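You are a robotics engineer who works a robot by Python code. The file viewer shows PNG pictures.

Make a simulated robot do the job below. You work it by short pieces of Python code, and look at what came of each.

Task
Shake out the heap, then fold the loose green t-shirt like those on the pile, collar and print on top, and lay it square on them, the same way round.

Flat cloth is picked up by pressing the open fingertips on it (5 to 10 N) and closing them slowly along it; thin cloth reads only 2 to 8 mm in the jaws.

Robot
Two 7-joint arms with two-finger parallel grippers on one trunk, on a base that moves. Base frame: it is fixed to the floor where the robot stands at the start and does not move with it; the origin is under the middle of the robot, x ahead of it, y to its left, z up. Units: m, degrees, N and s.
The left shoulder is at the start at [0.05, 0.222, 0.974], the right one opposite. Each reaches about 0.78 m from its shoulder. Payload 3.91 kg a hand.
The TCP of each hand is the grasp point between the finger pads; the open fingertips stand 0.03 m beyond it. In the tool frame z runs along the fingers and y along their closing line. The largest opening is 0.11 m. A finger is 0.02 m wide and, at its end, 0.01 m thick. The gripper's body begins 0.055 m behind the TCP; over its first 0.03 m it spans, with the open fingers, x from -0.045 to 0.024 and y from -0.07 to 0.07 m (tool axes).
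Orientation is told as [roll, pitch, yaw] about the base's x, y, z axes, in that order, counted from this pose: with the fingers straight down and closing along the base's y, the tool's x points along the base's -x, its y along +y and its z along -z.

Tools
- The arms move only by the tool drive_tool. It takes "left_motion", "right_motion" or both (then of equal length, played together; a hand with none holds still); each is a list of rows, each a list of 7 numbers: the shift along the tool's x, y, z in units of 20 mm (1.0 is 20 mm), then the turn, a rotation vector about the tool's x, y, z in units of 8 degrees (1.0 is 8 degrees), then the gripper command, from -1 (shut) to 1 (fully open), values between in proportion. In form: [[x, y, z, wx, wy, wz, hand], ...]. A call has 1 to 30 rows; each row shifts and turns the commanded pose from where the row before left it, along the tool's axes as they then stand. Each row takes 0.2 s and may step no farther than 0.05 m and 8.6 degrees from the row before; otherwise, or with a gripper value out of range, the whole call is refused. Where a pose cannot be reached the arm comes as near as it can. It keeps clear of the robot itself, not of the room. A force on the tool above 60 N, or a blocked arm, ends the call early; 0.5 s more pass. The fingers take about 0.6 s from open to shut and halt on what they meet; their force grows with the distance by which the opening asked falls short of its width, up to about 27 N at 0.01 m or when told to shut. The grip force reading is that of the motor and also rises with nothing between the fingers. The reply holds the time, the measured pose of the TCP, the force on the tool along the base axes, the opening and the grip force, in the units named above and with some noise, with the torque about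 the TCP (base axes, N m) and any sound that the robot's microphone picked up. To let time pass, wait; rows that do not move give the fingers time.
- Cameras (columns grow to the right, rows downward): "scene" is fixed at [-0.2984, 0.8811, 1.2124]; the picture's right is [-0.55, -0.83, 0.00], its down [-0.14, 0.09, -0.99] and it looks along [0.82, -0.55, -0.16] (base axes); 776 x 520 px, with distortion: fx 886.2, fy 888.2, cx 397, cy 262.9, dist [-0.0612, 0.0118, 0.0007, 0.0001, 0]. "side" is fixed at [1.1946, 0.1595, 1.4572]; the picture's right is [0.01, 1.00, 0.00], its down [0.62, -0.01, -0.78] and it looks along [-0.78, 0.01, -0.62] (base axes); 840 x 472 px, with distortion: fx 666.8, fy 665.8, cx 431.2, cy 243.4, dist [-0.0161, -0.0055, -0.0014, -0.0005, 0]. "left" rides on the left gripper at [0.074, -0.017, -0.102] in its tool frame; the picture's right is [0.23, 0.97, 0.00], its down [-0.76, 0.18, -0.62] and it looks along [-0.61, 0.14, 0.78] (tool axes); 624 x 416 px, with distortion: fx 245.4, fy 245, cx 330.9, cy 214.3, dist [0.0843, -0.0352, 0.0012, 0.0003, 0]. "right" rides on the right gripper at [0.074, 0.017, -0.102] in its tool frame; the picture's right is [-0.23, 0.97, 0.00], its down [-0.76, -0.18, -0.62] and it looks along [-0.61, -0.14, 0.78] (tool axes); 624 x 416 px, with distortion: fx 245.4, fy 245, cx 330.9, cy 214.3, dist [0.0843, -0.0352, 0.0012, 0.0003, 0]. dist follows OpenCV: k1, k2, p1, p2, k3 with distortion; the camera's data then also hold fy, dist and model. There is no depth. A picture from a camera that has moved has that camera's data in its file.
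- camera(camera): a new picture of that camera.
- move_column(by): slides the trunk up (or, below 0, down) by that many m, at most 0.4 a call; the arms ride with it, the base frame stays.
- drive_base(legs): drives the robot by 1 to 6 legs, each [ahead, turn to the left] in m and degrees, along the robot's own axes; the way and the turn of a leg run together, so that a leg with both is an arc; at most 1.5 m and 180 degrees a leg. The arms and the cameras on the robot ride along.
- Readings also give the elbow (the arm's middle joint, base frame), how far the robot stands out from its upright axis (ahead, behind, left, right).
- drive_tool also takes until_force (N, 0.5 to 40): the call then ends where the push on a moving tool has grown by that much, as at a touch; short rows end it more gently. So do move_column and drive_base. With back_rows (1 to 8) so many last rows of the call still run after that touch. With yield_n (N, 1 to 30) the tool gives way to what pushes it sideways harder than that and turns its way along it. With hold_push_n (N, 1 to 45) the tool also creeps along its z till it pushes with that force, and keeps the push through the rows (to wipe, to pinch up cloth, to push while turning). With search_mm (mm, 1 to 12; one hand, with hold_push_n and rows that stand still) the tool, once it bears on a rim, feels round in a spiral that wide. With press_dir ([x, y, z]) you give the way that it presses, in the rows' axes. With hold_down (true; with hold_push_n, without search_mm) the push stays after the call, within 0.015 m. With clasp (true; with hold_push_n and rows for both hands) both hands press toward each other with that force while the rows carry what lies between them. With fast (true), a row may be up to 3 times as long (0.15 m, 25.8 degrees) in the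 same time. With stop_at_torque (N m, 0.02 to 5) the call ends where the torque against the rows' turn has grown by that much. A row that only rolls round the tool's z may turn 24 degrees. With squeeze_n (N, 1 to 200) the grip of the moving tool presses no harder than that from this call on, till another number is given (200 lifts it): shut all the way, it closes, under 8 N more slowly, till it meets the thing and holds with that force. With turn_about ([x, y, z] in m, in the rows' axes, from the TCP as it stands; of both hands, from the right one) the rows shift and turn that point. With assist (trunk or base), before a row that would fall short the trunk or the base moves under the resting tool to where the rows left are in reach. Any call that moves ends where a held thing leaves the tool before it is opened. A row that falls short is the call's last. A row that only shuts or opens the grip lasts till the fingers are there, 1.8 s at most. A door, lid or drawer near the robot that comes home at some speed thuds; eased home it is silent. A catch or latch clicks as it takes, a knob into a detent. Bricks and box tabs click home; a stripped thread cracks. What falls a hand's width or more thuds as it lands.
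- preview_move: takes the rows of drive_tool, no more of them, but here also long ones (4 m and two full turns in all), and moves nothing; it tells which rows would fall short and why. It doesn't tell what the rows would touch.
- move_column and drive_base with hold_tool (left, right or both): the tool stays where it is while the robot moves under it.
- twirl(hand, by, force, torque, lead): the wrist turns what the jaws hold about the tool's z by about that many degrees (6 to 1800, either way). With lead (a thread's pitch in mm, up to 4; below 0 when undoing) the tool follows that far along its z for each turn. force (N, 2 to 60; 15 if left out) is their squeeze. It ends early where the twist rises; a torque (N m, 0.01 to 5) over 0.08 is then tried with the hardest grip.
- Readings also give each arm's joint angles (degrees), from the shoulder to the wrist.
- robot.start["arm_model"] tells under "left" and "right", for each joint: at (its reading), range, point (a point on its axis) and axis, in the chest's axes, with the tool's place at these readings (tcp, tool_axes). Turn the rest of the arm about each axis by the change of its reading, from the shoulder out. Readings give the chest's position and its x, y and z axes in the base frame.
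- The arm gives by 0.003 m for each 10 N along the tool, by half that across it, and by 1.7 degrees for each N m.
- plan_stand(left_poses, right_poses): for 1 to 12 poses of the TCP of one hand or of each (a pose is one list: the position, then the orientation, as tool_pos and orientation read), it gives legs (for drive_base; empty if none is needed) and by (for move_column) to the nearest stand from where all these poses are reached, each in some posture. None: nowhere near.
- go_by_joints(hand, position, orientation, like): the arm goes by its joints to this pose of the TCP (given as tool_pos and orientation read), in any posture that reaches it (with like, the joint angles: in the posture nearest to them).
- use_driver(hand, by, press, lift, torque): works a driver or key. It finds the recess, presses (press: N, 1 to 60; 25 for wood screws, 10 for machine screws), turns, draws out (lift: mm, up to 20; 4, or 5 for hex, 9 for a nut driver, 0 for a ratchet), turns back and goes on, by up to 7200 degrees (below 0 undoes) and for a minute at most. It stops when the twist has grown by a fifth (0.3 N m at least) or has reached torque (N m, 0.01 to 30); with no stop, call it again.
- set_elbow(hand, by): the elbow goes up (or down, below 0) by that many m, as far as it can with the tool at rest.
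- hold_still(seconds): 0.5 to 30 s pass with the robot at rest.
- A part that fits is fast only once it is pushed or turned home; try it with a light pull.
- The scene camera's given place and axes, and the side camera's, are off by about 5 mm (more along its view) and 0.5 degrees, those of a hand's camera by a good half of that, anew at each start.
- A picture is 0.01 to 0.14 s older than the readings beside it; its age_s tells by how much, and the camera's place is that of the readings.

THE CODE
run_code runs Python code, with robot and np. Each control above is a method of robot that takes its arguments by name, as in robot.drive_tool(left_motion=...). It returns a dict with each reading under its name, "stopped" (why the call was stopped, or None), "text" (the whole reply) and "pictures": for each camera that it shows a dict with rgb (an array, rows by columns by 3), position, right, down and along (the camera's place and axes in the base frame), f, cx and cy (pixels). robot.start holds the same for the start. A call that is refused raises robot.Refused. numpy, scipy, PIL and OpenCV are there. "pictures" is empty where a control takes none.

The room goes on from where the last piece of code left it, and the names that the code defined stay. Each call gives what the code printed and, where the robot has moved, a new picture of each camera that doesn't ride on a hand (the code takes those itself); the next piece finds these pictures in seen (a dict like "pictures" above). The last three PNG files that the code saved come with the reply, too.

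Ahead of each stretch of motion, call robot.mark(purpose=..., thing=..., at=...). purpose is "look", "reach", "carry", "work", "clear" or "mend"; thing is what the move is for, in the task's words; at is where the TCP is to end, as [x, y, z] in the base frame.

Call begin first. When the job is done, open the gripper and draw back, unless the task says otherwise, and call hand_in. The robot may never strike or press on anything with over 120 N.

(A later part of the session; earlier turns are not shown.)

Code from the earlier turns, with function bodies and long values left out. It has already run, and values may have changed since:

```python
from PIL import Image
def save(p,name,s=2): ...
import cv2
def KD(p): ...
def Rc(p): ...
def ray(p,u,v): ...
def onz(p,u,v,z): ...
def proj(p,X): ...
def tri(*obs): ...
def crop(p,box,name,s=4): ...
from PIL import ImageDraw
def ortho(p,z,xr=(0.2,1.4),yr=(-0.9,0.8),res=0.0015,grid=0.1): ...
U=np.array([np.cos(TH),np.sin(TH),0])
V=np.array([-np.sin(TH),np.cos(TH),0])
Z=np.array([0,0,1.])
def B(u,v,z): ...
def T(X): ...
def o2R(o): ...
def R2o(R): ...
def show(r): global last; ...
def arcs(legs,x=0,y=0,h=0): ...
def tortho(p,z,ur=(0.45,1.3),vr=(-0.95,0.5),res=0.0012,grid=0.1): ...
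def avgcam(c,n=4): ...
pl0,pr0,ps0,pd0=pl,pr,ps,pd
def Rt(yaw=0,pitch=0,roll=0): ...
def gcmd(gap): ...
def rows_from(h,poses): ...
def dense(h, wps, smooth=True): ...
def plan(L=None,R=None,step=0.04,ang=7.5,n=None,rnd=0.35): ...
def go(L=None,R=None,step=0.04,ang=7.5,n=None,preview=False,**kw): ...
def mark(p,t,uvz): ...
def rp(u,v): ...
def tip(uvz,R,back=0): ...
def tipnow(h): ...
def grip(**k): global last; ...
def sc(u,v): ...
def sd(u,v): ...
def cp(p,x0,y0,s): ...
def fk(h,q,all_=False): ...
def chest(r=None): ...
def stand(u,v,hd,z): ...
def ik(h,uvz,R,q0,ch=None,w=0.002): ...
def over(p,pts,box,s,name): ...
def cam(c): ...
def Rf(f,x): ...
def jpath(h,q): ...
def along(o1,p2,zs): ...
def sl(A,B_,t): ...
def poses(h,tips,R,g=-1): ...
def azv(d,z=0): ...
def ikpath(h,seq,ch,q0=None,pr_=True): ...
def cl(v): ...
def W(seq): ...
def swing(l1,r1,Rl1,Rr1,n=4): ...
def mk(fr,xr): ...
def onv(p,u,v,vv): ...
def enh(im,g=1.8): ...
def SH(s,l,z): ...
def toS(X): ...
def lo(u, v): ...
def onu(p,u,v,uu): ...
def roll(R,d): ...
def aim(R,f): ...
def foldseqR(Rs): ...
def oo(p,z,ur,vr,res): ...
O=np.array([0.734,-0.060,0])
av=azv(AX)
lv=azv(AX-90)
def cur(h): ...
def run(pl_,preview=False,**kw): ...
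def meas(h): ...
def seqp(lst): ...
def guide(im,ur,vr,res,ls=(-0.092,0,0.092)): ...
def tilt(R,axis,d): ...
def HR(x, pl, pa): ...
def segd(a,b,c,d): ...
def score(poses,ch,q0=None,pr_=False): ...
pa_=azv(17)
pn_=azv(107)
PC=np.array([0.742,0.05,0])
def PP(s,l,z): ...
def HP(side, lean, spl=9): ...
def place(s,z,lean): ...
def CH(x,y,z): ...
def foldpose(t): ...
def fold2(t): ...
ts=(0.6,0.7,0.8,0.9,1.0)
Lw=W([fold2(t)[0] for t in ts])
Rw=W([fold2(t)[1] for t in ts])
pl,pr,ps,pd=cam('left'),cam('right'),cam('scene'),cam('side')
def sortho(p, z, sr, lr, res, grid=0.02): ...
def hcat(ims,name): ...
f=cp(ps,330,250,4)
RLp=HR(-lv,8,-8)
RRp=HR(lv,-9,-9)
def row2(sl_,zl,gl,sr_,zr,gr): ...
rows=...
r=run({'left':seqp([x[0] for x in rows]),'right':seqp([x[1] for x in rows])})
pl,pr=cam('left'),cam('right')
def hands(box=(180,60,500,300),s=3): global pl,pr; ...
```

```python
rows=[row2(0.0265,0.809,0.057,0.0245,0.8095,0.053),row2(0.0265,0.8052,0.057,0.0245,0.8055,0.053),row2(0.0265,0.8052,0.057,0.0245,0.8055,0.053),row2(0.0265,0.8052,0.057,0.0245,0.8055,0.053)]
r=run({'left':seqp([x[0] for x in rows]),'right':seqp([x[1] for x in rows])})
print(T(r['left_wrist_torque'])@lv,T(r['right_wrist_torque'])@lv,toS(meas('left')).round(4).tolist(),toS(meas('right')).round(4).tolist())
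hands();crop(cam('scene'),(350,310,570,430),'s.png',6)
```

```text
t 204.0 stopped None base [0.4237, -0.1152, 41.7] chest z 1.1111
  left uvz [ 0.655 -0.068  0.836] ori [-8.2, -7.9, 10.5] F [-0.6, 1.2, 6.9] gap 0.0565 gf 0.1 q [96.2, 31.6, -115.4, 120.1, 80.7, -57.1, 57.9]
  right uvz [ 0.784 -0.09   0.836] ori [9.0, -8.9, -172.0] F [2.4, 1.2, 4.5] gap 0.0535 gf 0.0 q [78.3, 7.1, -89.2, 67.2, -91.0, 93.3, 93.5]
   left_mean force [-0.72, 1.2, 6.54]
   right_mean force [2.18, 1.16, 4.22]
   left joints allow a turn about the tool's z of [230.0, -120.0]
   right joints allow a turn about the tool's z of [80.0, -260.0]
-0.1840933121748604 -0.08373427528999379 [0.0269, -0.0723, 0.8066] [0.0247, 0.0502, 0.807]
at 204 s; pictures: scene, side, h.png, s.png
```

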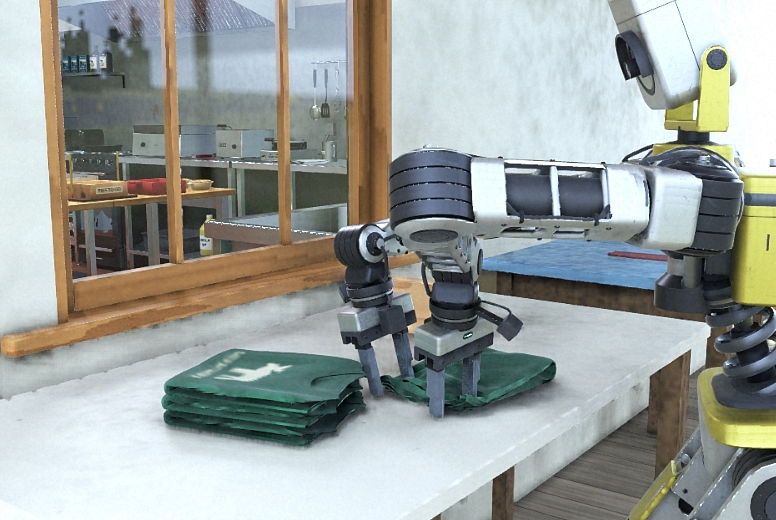

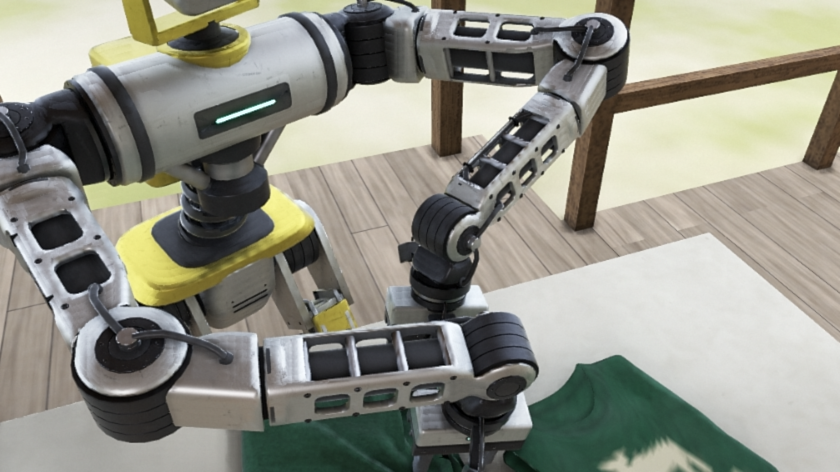

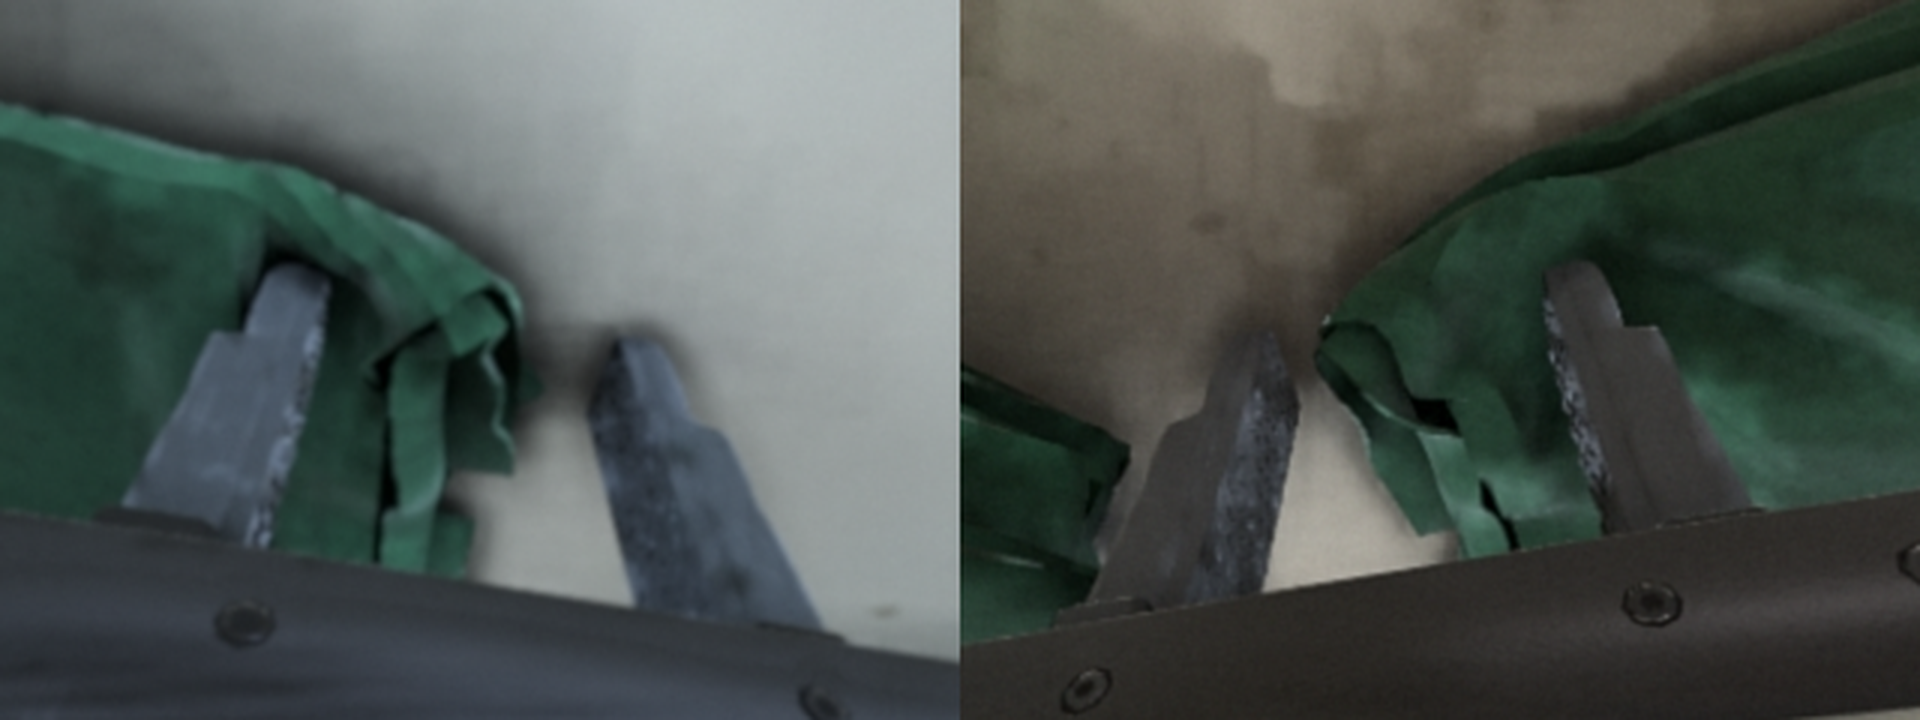

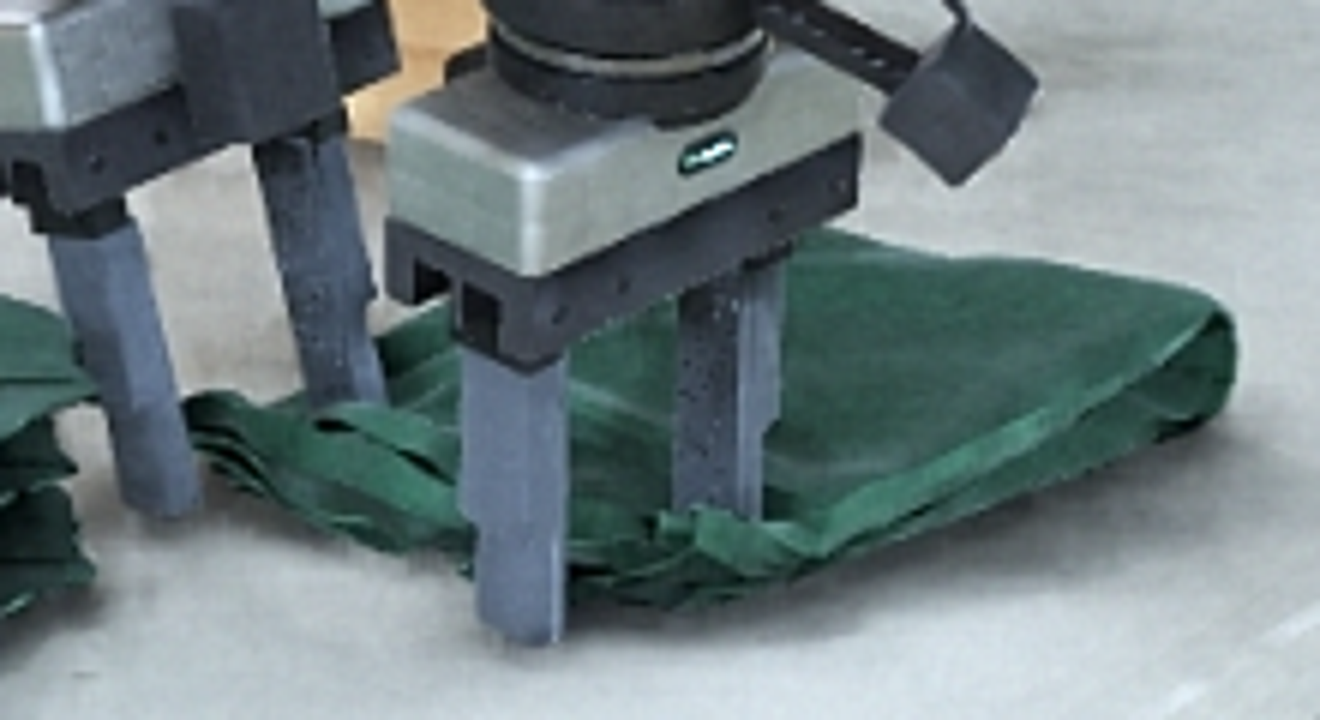

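```python
Ls=[];Rs=[]
for k,(gap,ln) in enumerate([(0.049,9),(0.041,10),(0.033,11.5),(0.025,13),(0.017,14.5),(0.009,16),(0.0,16)]):
    ge=max(gap,0.009);zc=0.8005+0.0014+(ge/2+0.01)*np.sin(np.radians(ln))-0.0025
    Ls.append((SH(0.0265+0.9*(0.057-ge)/2,-0.072,zc-0.0003),HR(-lv,8,-ln),gcmd(gap)))
    gr=gap*0.053/0.057;ge=max(gr,0.009)
    Rs.append((SH(0.0245+0.9*(0.053-ge)/2,0.050,zc),HR(lv,-9,-ln),gcmd(gr)))
P={'left':seqp(Ls),'right':seqp(Rs)}
r=run(P,preview=True)
if 'every row' in r['text']:
    r=run(P)
    print(toS(meas('left')).round(4).tolist(),toS(meas('right')).round(4).tolist())
    hands();crop(cam('scene'),(350,310,570,430),'s.png',6)
```

```text
every row is in reach
t 205.8 stopped None base [0.4238, -0.1152, 41.7] chest z 1.1111
  left uvz [ 0.653 -0.085  0.836] ori [-16.3, -8.0, 11.9] F [-1.9, 1.2, 11.4] gap 0.0081 gf 20.5 q [92.9, 33.8, -113.1, 119.2, 84.6, -52.3, 53.7]
  right uvz [ 0.782 -0.104  0.836] ori [16.1, -8.4, -172.8] F [-1.0, 3.8, 7.7] gap 0.0059 gf 16.7 q [78.8, 5.1, -91.1, 64.1, -89.7, 98.8, 93.2]
   left joints allow a turn about the tool's z of [220.0, -120.0]
   right joints allow a turn about the tool's z of [80.0, -260.0]
[0.0474, -0.0708, 0.8071] [0.0429, 0.0507, 0.807]
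at 206 s; pictures: scene, side, h.png, s.png
```

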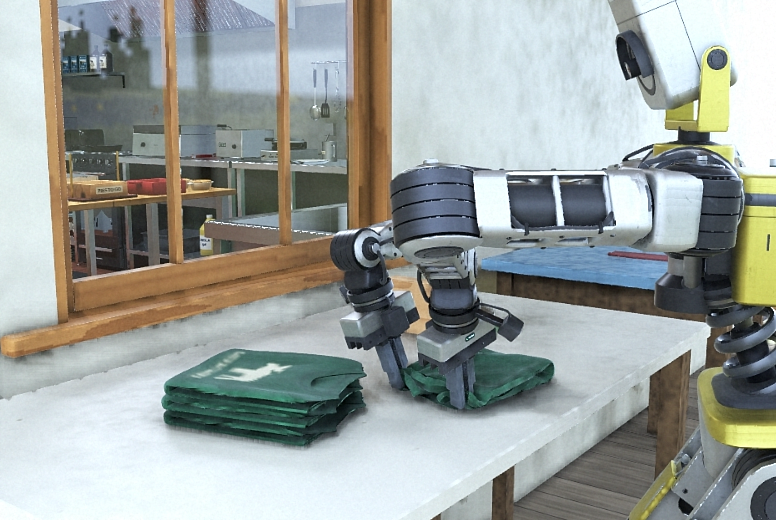

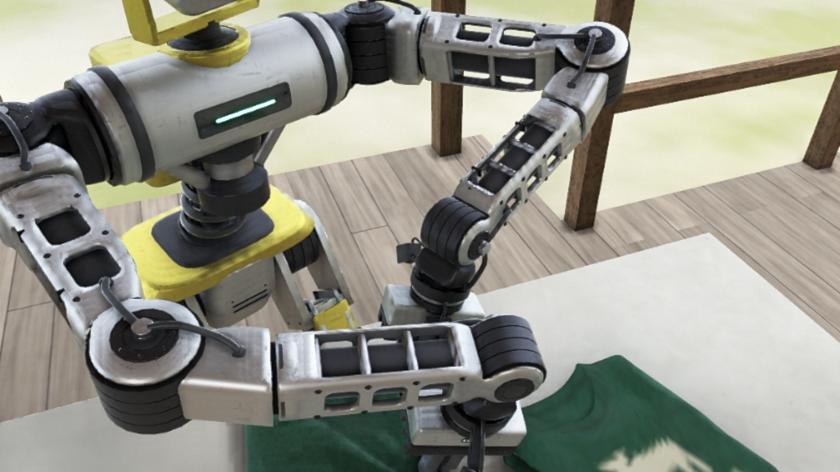

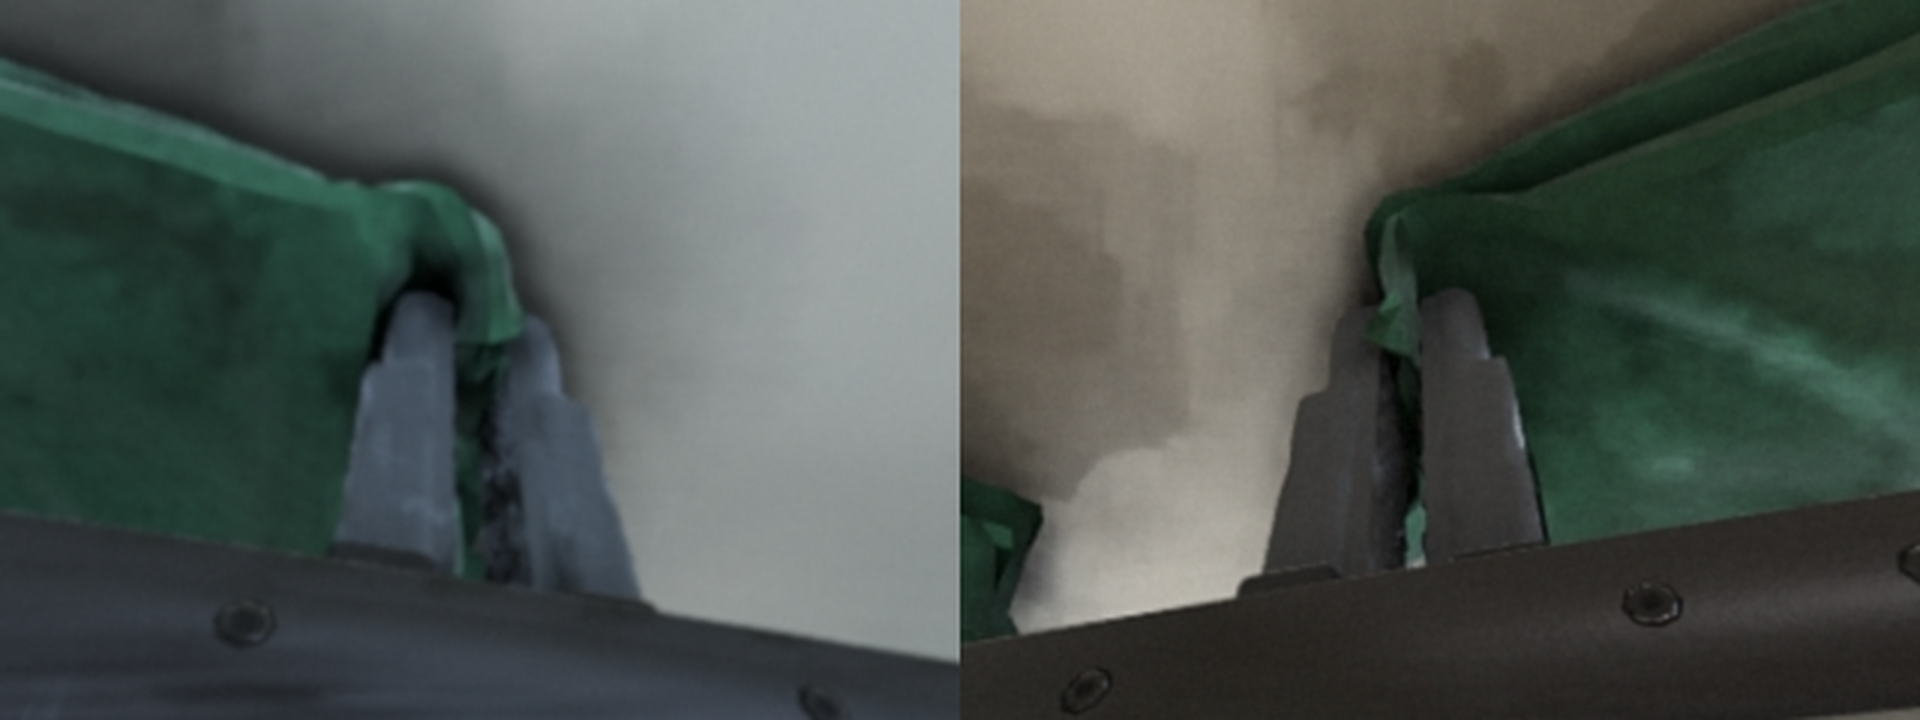

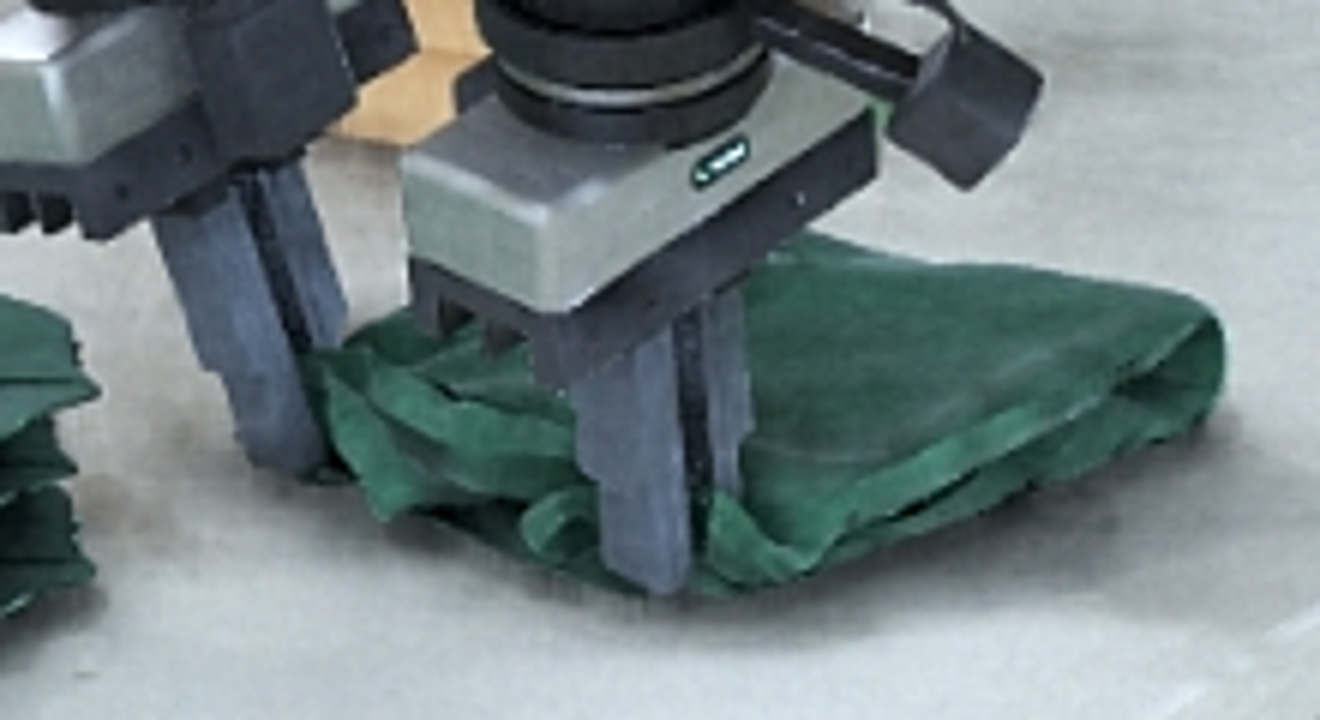

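```python
def lift(s,z,ln): return (SH(s+0.002,-0.072,z),HR(-lv,8,-ln)),(SH(s-0.002,0.050,z),HR(lv,-9,-ln))
seq=[lift(0.045,0.83,15),lift(0.056,0.885,12)]
Lw=W([x[0] for x in seq]);Rw=W([x[1] for x in seq])
mark('carry','folded green t-shirt',tip(PP(0.24,0.06,1.1),HP(1,30)))
r=go(Lw,Rw,step=0.016)
hands((130,30,550,330),2.3);crop(cam('scene'),(350,280,570,430),'s.png',6)
```

```text
t 208.0 stopped None base [0.4238, -0.1152, 41.7] chest z 1.1109
  left uvz [ 0.65  -0.097  0.913] ori [-12.1, -7.6, 11.2] F [1.7, 1.9, 0.6] gap 0.0065 gf 16.4 q [103.4, 31.7, -106.7, 123.3, 94.3, -61.6, 58.1]
  right uvz [ 0.779 -0.118  0.914] ori [12.2, -8.6, -172.5] F [1.3, 1.8, 0.4] gap 0.0052 gf 26.8 q [85.4, 11.8, -85.6, 76.0, -84.9, 103.0, 98.7]
   left joints allow a turn about the tool's z of [230.0, -150.0]
   right joints allow a turn about the tool's z of [70.0, -270.0]
at 208 s; pictures: scene, side, h.png, s.png
```

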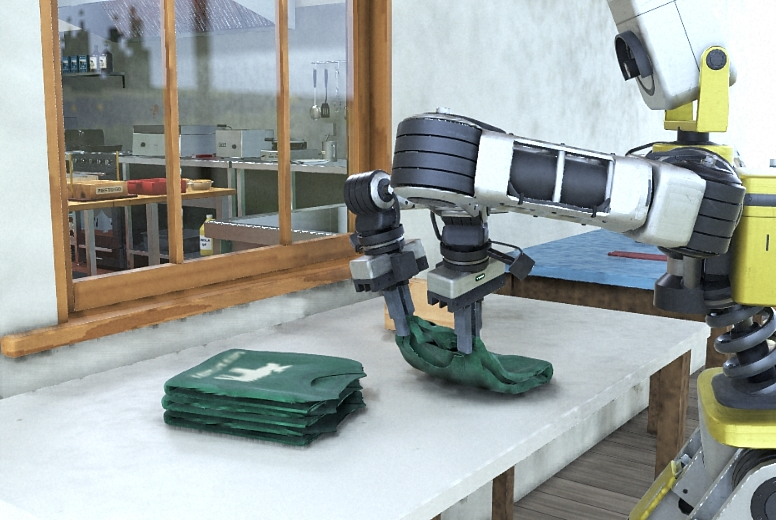

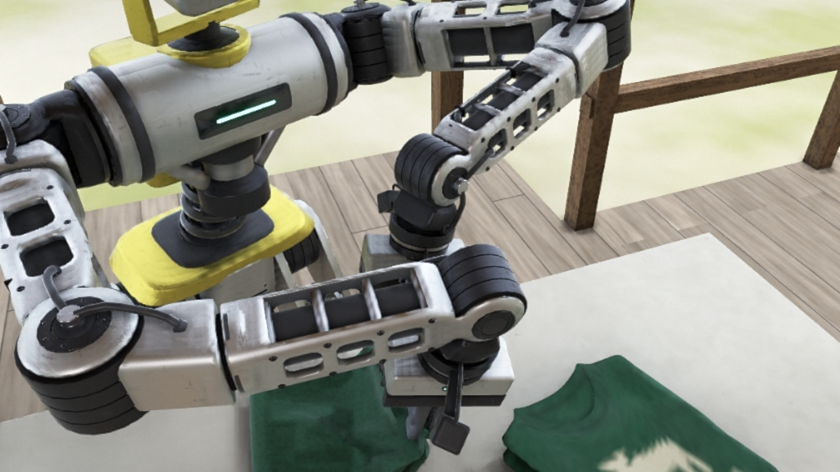

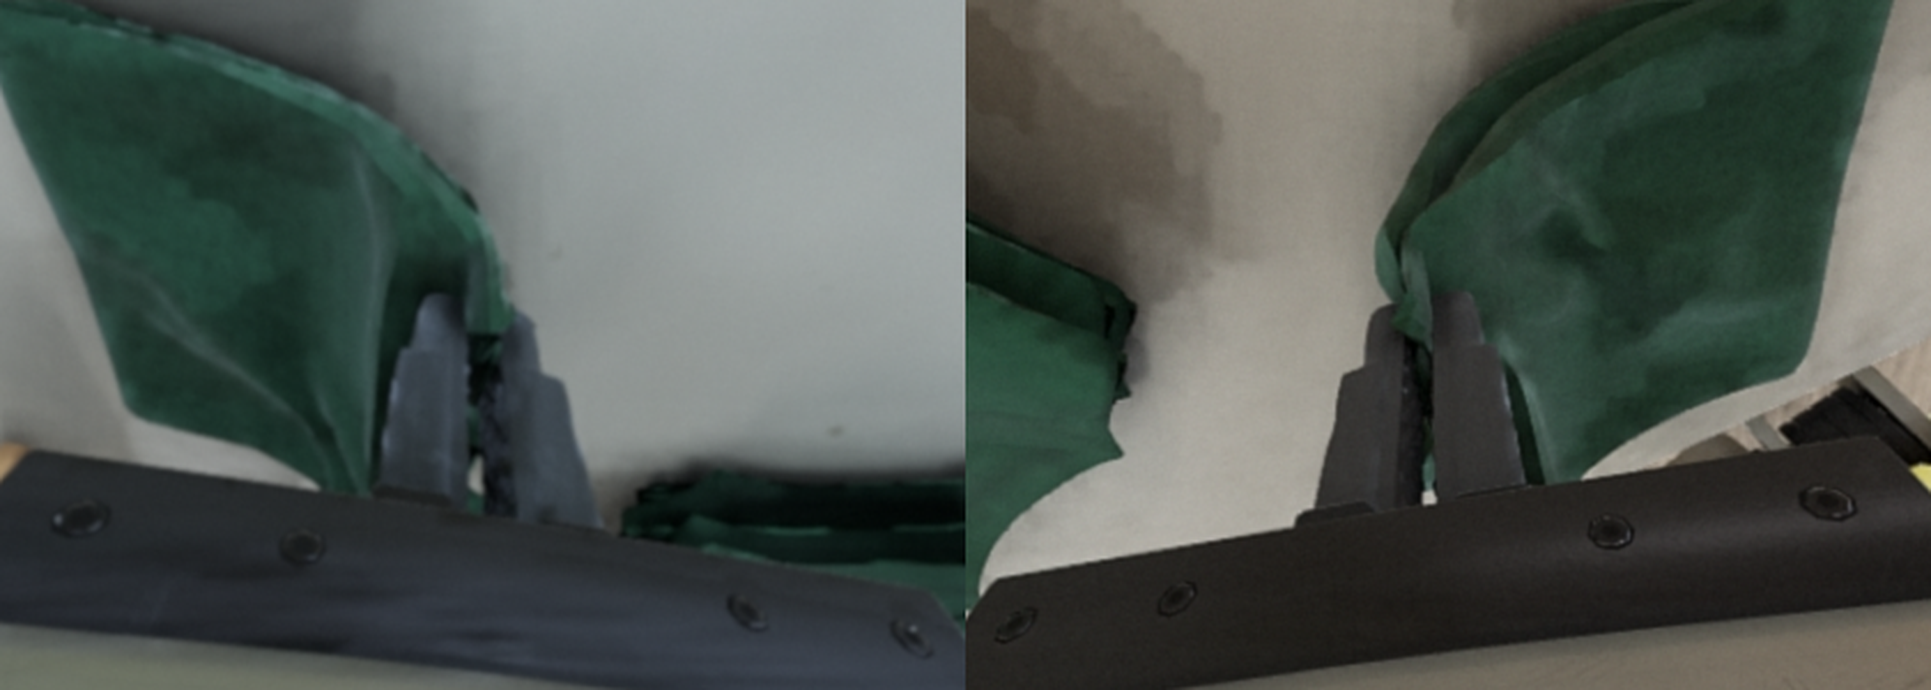

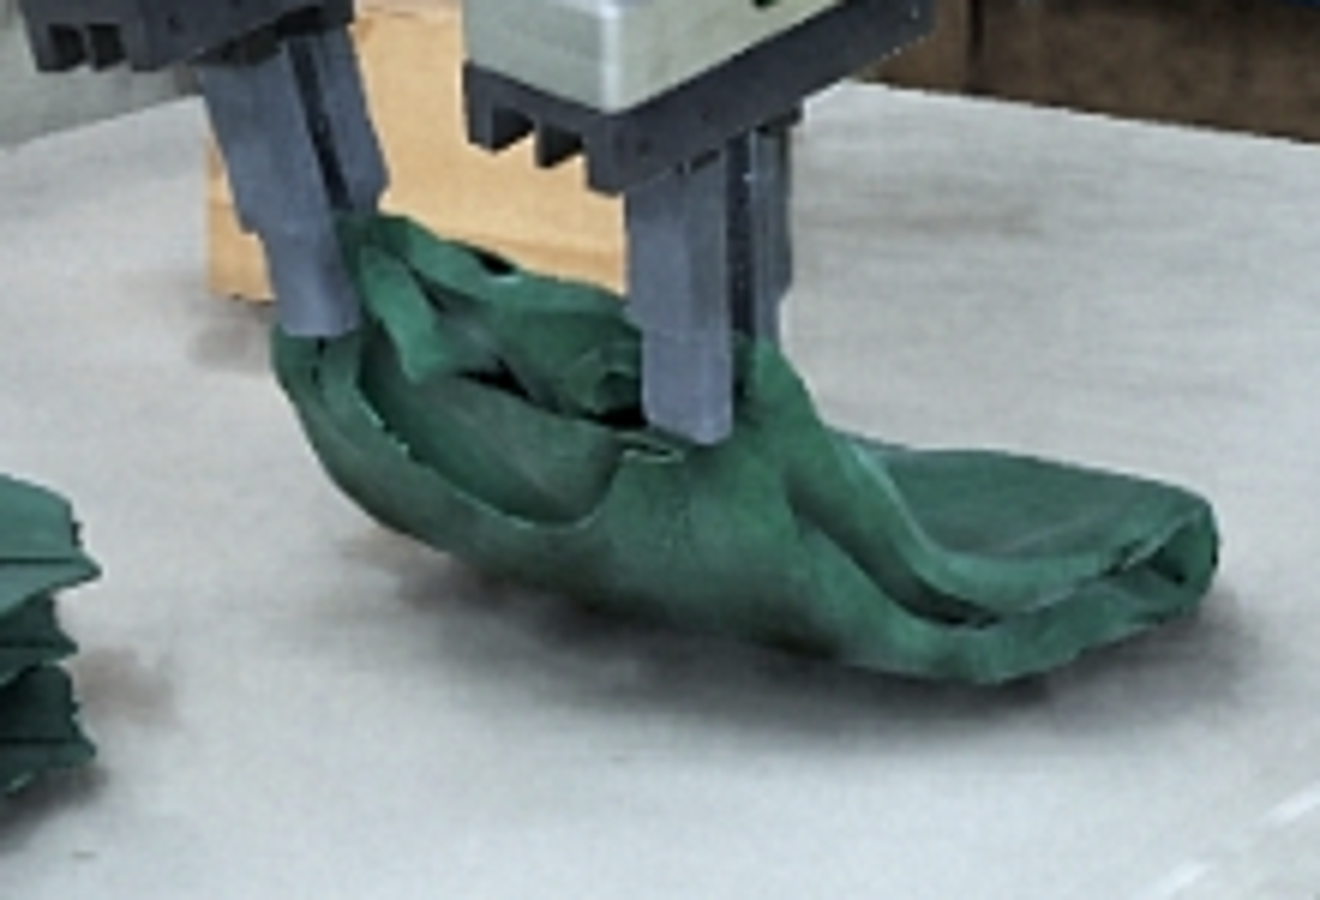

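```python
def rotpose(mid,az,lean,spl=(8,9),half=0.061):
    # az: direction the print faces; fingers lean toward it
    a=azv(az);n=azv(az+90);out=[]
    for side,sp in zip((1,-1),spl):
        f=a*np.sin(np.radians(lean))-np.array([0,0,1.])*np.cos(np.radians(lean))-side*n*np.tan(np.radians(sp))
        out.append((np.array(mid)+side*n*half,Rf(f,side*n)))
    return out
m0=(tipnow('left')+tipnow('right'))/2;print(m0,rotpose(m0,79.4,-12)[0][0],tipnow('left'))
liftP=[rotpose(SH(0.10,-0.011,0.97),79.4,-5),rotpose(SH(0.13,-0.011,1.05),75,5),rotpose((0.74,-0.15,1.10),55,18),rotpose((0.79,-0.10,1.125),35,30)]
print(np.array(score(liftP,chest(),pr_=True)[:3]))
ql=score(liftP,chest())[3]
placeP=[rotpose(PP(0.14,-0.05,1.125),22,40),rotpose(PP(0.225,0,1.09),17,45),rotpose(PP(0.15,0,1.03),17,48),rotpose(PP(0.07,0,0.95),17,50),rotpose(PP(0.035,0,0.875),17,55),rotpose(PP(-0.04,0,0.90),17,55)]
for u,v,hd in [(0.358,-0.254,21.6),(0.358,-0.254,32),(0.358,-0.254,40),(0.40,-0.23,30),(0.40,-0.22,38),(0.38,-0.15,25),(0.36,-0.1,20)]:
  for z in (1.11,1.2):
    print(u,v,hd,z,np.array(score(placeP,stand(u,v,hd,z),dict(ql))[:3]))
```

```text
[ 0.713 -0.113  0.885] [ 0.653 -0.102  0.885] [ 0.653 -0.104  0.885]
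[ 0.645 -0.145  0.97 ] [115.  21. -97. 121. 106. -72.  66.] [ 91.  25. -78.  93. -78. 106. 104.] 0.0 0.185
[ 0.64 -0.17  1.05] [126.  11. -89. 112. 116. -85.  63.] [ 97.  35. -69. 102. -71. 106. 109.] 0.0 0.185
[ 0.69  -0.115  1.1  ] [129.  15. -89. 106. 110. -93.  32.] [101.  39. -65. 103. -76.  98. 124.] 0.0 0.185
[ 0.755 -0.05   1.125] [127.  24. -92. 104.  96. -88.   2.] [104.  35. -67. 104. -91.  93. 144.] 0.0 0.185
[0.    9.    0.185]
0.358 -0.254 21.6 1.11 [0.04  0.    0.185]
0.358 -0.254 21.6 1.2 [0.067 0.    0.185]
0.358 -0.254 32 1.11 [0.051 0.    0.185]
0.358 -0.254 32 1.2 [0.079 0.    0.185]
0.358 -0.254 40 1.11 [ 0.059 -3.     0.185]
0.358 -0.254 40 1.2 [0.088 0.    0.185]
0.4 -0.23 30 1.11 [0.065 0.    0.185]
0.4 -0.23 30 1.2 [0.093 0.    0.185]
0.4 -0.22 38 1.11 [0.079 0.    0.185]
0.4 -0.22 38 1.2 [0.104 0.    0.185]
0.38 -0.15 25 1.11 [0.054 0.    0.185]
0.38 -0.15 25 1.2 [0.087 0.    0.185]
0.36 -0.1 20 1.11 [0.041 0.    0.185]
0.36 -0.1 20 1.2 [0.077 0.    0.185]
at 208 s; pictures: none, as the robot has not moved
```

```python
print(np.array(score(placeP,stand(0.358,-0.254,21.6,1.11),dict(ql),pr_=True)[:3]))
print(np.array(score(placeP,stand(0.358,-0.254,35,1.11),dict(ql),pr_=True)[:3]))
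print(np.array(score(placeP,stand(0.30,-0.12,20,1.11),dict(ql),pr_=True)[:3]))
```

```text
[0.868 0.1   1.125] [118.  36. -96.  86.  86. -70. -39.] [ 106.   10.  -79.   72. -109.   81.  149.] 0.0 0.185
[0.939 0.174 1.09 ] [108.  32. -95.  65.  87. -57. -62.] [ 103.   -9.  -83.   39. -116.   68.  142.] 0.0 0.185
[0.868 0.152 1.03 ] [104.  49. -97.  97.  70. -53. -41.] [  98.    4.  -88.   76. -128.   75.  168.] 0.0 0.185
[0.791 0.129 0.95 ] [ 95.  61. -99. 119.  47. -51. -23.] [  74.    5.  -77.   97. -155.   92.  172.] 0.0 0.185
[0.758 0.119 0.875] [  78.   65. -101.  125.   17.  -48.   -7.] [  65.    6.  -81.  100. -164.   90.  172.] 0.028 0.191
[0.686 0.097 0.9  ] [  79.   76. -101.  142.   15.  -55.   -6.] [  63.    3.  -79.  112. -164.  105.  172.] 0.04 0.196
[0.04  0.    0.185]
[0.868 0.1   1.125] [114.  15. -93.  69.  89. -66. -48.] [ 105.   29.  -76.   88. -112.   89.  156.] 0.0 0.185
[0.939 0.174 1.09 ] [104.   6. -89.  39.  93. -57. -77.] [ 101.   16.  -82.   65. -122.   78.  154.] 0.0 0.185
[0.868 0.152 1.03 ] [100.  27. -93.  81.  74. -50. -49.] [  94.   23.  -82.   92. -133.   85.  172.] 0.0 0.185
[0.791 0.129 0.95 ] [ 90.  40. -93. 106.  51. -50. -30.] [  66.   19.  -68.  109. -160.  102.  172.] 0.0 0.185
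[0.758 0.119 0.875] [ 74.  45. -93. 114.  24. -46. -19.] [  60.   21.  -73.  112. -164.   98.  172.] 0.04 0.196
[0.686 0.097 0.9  ] [ 74.  56. -93. 132.  22. -54. -15.] [  59.   15.  -71.  123. -164.  114.  172.] 0.054 0.202
[0.054 0.    0.185]
[0.868 0.1   1.125] [118.  14. -97.  74.  85. -71. -28.] [ 102.   30.  -74.   82. -107.   81.  137.] 0.0 0.185
[0.939 0.174 1.09 ] [109.  14. -98.  58.  83. -58. -48.] [  99.   15.  -79.   61. -116.   70.  138.] 0.0 0.185
[0.868 0.152 1.03 ] [ 107.   28. -101.   91.   64.  -58.  -22.] [  93.   27.  -81.   92. -128.   73.  158.] 0.0 0.185
[0.791 0.129 0.95 ] [  98.   35. -104.  114.   42.  -64.   -1.] [  79.   32.  -82.  114. -146.   80.  172.] 0.0 0.185
[0.758 0.119 0.875] [  86.   36. -109.  120.   17.  -68.   11.] [  63.   33.  -81.  119. -164.   81.  172.] 0.014 0.188
[0.686 0.097 0.9  ] [  87.   38. -109.  137.   17.  -82.   15.] [  59.   32.  -76.  134. -164.   97.  172.] 0.023 0.191
[0.023 0.    0.185]
at 208 s; pictures: none, as the robot has not moved
```

```python
for le in (25,35,42):
    pP=[rotpose(PP(0.14,-0.05,1.125),22,38),rotpose(PP(0.225,0,1.09),17,42),rotpose(PP(0.15,0,1.03),17,(42+le)/2),rotpose(PP(0.07,0,0.95),17,le),rotpose(PP(0.035,0,0.872),17,le),rotpose(PP(-0.02,0,0.92),17,le-5)]
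    print(le,np.array(score(pP,chest(),dict(ql),pr_=True)[:3]))
    seq=liftP+pP
    r=go(W([x[0] for x in seq]),W([x[1] for x in seq]),preview=True)
```

```text
[0.868 0.1   1.125] [117.  34. -96.  83.  88. -72. -41.] [ 106.   10.  -77.   69. -108.   82.  147.] 0.0 0.185
[0.939 0.174 1.09 ] [108.  30. -94.  60.  90. -60. -65.] [ 103.  -11.  -82.   32. -113.   69.  137.] 0.0 0.185
[0.868 0.152 1.03 ] [107.  40. -97.  82.  89. -64. -54.] [  99.   -0.  -83.   61. -112.   78.  155.] 0.0 0.185
[0.791 0.129 0.95 ] [ 104.   49. -101.  100.   86.  -64.  -44.] [  92.    5.  -86.   80. -112.   81.  169.] 0.0 0.185
[0.758 0.119 0.872] [  96.   54. -106.  109.   74.  -57.  -36.] [  75.    5.  -80.   88. -130.   86.  172.] 0.0 0.185
[0.705 0.102 0.92 ] [ 103.   60. -103.  118.   84.  -67.  -36.] [  69.    2.  -65.   96. -131.  104.  172.] 0.0 0.185
25 [0.    0.    0.185]
every row is in reach
[0.868 0.1   1.125] [117.  34. -96.  83.  88. -72. -41.] [ 106.   10.  -77.   69. -108.   82.  147.] 0.0 0.185
[0.939 0.174 1.09 ] [108.  30. -94.  60.  90. -60. -65.] [ 103.  -11.  -82.   32. -113.   69.  137.] 0.0 0.185
[0.868 0.152 1.03 ] [106.  43. -97.  87.  83. -60. -50.] [  99.    2.  -85.   67. -117.   76.  159.] 0.0 0.185
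[0.791 0.129 0.95 ] [ 102.   54. -102.  109.   73.  -58.  -36.] [  85.    6.  -81.   88. -129.   86.  172.] 0.0 0.185
[0.758 0.119 0.872] [  93.   58. -105.  116.   57.  -52.  -27.] [  67.    5.  -76.   94. -147.   90.  172.] 0.0 0.185
[0.705 0.102 0.92 ] [ 100.   64. -102.  126.   70.  -63.  -29.] [  65.    1.  -67.  103. -144.  106.  172.] 0.0 0.185
35 [0.    0.    0.185]
every row is in reach
[0.868 0.1   1.125] [117.  34. -96.  83.  88. -72. -41.] [ 106.   10.  -77.   69. -108.   82.  147.] 0.0 0.185
[0.939 0.174 1.09 ] [108.  30. -94.  60.  90. -60. -65.] [ 103.  -11.  -82.   32. -113.   69.  137.] 0.0 0.185
[0.868 0.152 1.03 ] [106.  45. -97.  91.  78. -57. -46.] [  98.    3.  -86.   71. -121.   76.  162.] 0.0 0.185
[0.791 0.129 0.95 ] [  99.   57. -100.  114.   61.  -54.  -30.] [  79.    5.  -78.   93. -142.   89.  172.] 0.0 0.185
[0.758 0.119 0.872] [  88.   61. -104.  120.   44.  -50.  -20.] [  62.    5.  -77.   98. -158.   91.  172.] 0.0 0.185
[0.705 0.102 0.92 ] [  96.   67. -101.  131.   58.  -60.  -24.] [  62.    1.  -69.  106. -153.  107.  172.] 0.0 0.185
42 [0.    0.    0.185]
every row is in reach
at 208 s; pictures: scene, side
```

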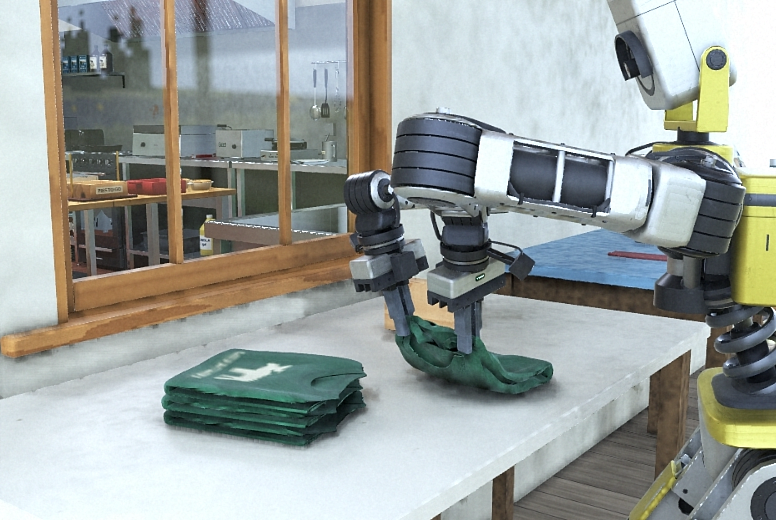

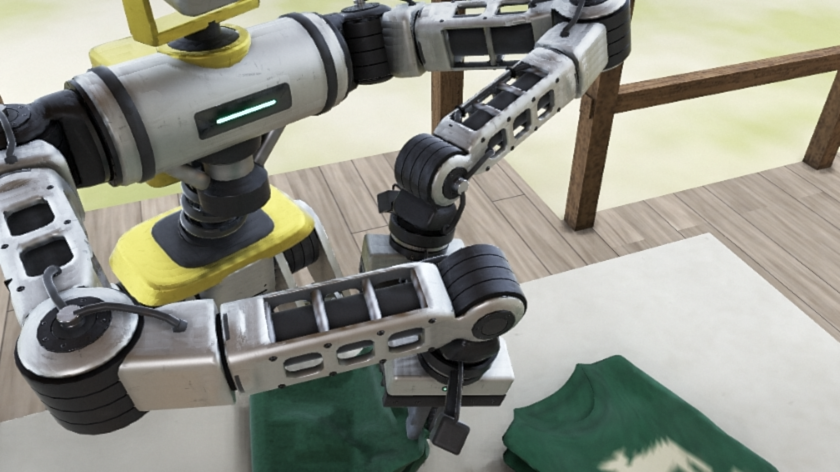

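```python
seq=liftP[:3]+[rotpose((0.80,-0.085,1.125),32,31)]
Lw=W([x[0] for x in seq]);Rw=W([x[1] for x in seq])
mark('carry','folded green t-shirt',tip(PP(0.035,0.06,0.872),HP(1,35)))
r=go(Lw,Rw,step=0.022,ang=5)
hands((0,0,624,416),1.5);crop(cam('scene'),(130,120,530,460),'s.png',3)
```

```text
t 212.7 stopped None base [0.4238, -0.1153, 41.7] chest z 1.112
  left uvz [ 0.753 -0.037  1.15 ] ori [31.3, -7.0, -42.2] F [-0.3, 0.4, 0.8] gap 0.0061 gf 15.4 q [124.0, 26.9, -90.4, 103.9, 92.6, -87.3, -4.3]
  right uvz [ 0.823 -0.149  1.15 ] ori [-31.4, -7.9, 147.1] F [-1.9, 6.4, 0.0] gap 0.005 gf 27.2 q [111.9, 35.1, -78.7, 102.0, -88.5, 84.9, 146.9]
   left joints allow a turn about the tool's z of [160.0, -180.0]
   right joints allow a turn about the tool's z of [20.0, -320.0]
at 213 s; pictures: scene, side, h.png, s.png
```

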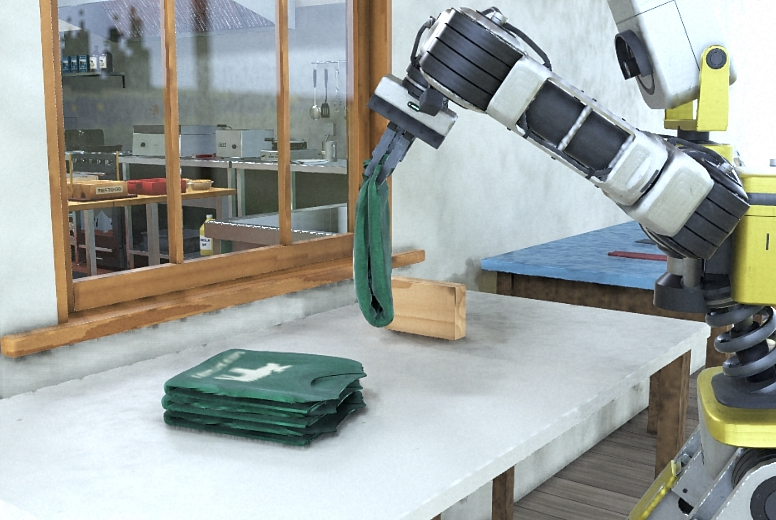

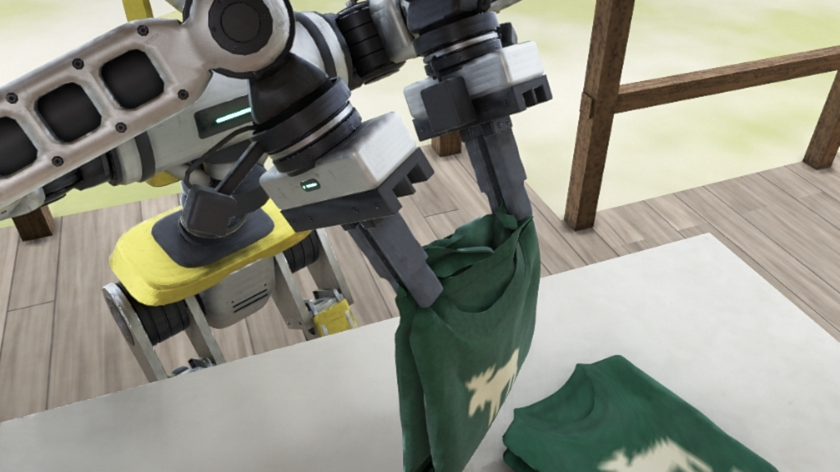

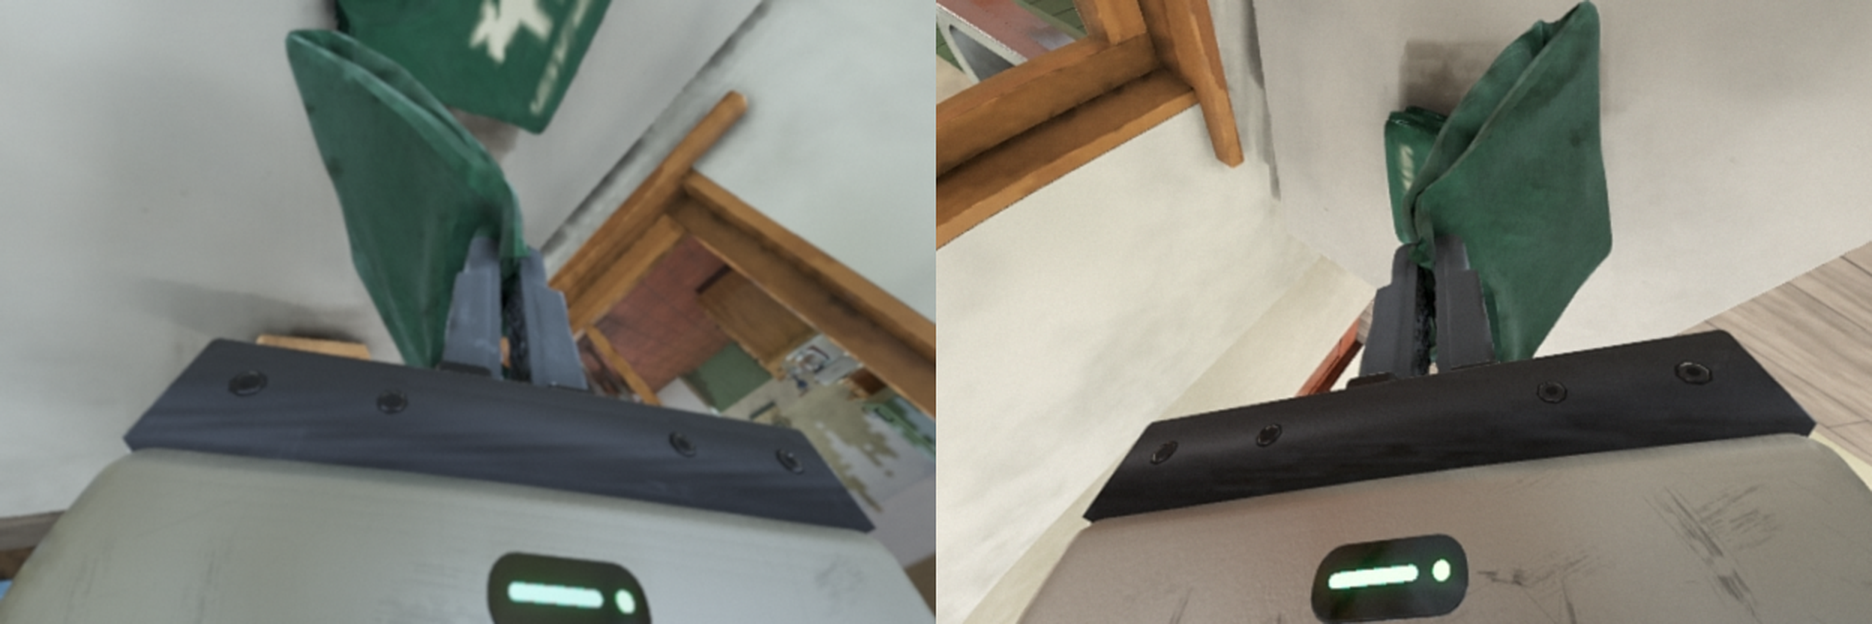

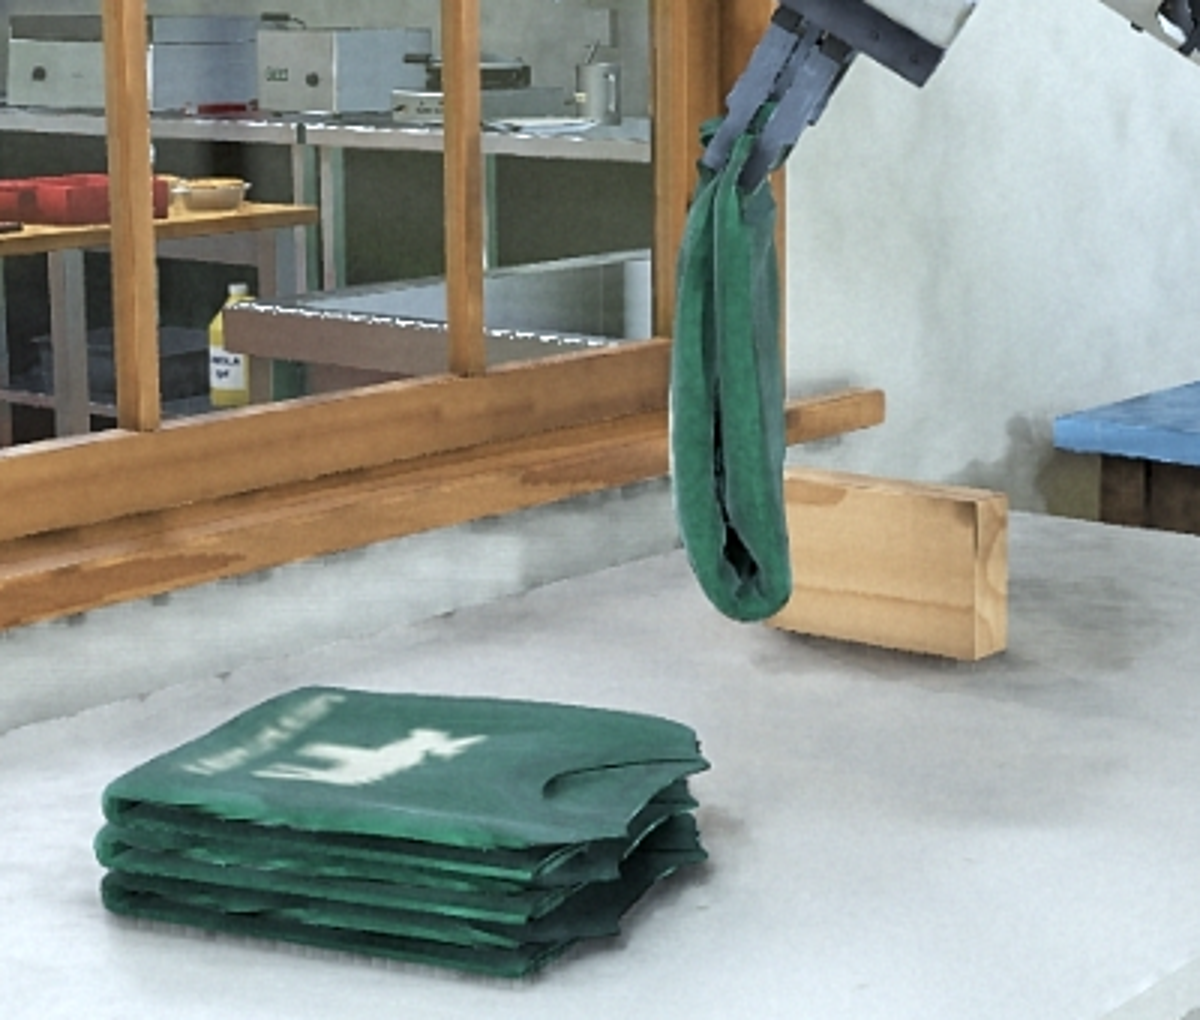

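```python
pl,pr,ps,pd=cam('left'),cam('right'),cam('scene'),cam('side')
mid=(meas('left')+meas('right'))/2;a32=azv(32);n32=azv(122)
rel=lambda X:np.array([(T(X)-mid)@a32,(T(X)-mid)@n32,T(X)[2]-mid[2]])
X,e=tri((pl,194,26),(pr,450,162),(ps,130+765/3,120+615/3));print('left bottom',rel(X),e)
X,e=tri((pl,234,168),(pr,438,4));print('right bottom',rel(X),e)
def portho(p,z,sr=(-0.06,0.30),lr=(-0.15,0.15),res=0.0005,grid=0.05):
    # picture: up = +s (away), left = +l
    ny,nx=int((sr[1]-sr[0])/res),int((lr[1]-lr[0])/res)
    L,S=np.meshgrid(lr[1]-np.arange(nx)*res,sr[1]-np.arange(ny)*res)
    X=PC[None]+S.reshape(-1,1)*pa_+L.reshape(-1,1)*pn_;X[:,2]=z
    Xb=X@np.array([U,V,Z]);uv=proj(p,Xb).astype(np.float32)
    c=(Xb-np.array(p['position']))@Rc(p).T;bad=(c[:,2]<0.01)|(np.hypot(c[:,0],c[:,1])>1.6*c[:,2]);uv[bad]=-10
    im=Image.fromarray(cv2.remap(p['rgb'],uv[:,0].reshape(ny,nx),uv[:,1].reshape(ny,nx),cv2.INTER_CUBIC));d=ImageDraw.Draw(im)
    for s in np.arange(np.ceil(sr[0]/grid)*grid,sr[1],grid): d.line([(0,(sr[1]-s)/res),(nx,(sr[1]-s)/res)],fill=(200,60,60));d.text((2,(sr[1]-s)/res+2),'%.2f'%s,fill='yellow')
    for l in np.arange(np.ceil(lr[0]/grid)*grid,lr[1],grid): d.line([((lr[1]-l)/res,0),((lr[1]-l)/res,ny)],fill=(200,60,60));d.text(((lr[1]-l)/res+2,2),'%.2f'%l,fill='yellow')
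    return im
def toP(X): d=np.array(X)-PC;return np.array([d@pa_,d@pn_,X[2]])
hcat([portho(p,0.855) for p in (pl0,pr0,pd)],'o.png')
hcat([portho(p,0.855) for p in (pl,ps,ps0)],'o2.png')
```

```text
left bottom [-0.03   0.077 -0.203] [0.0052, 0.0092, 0.014]
right bottom [-0.009 -0.09  -0.206] [0.0011, 0.0011]
at 214 s; pictures: o.png, o2.png
```

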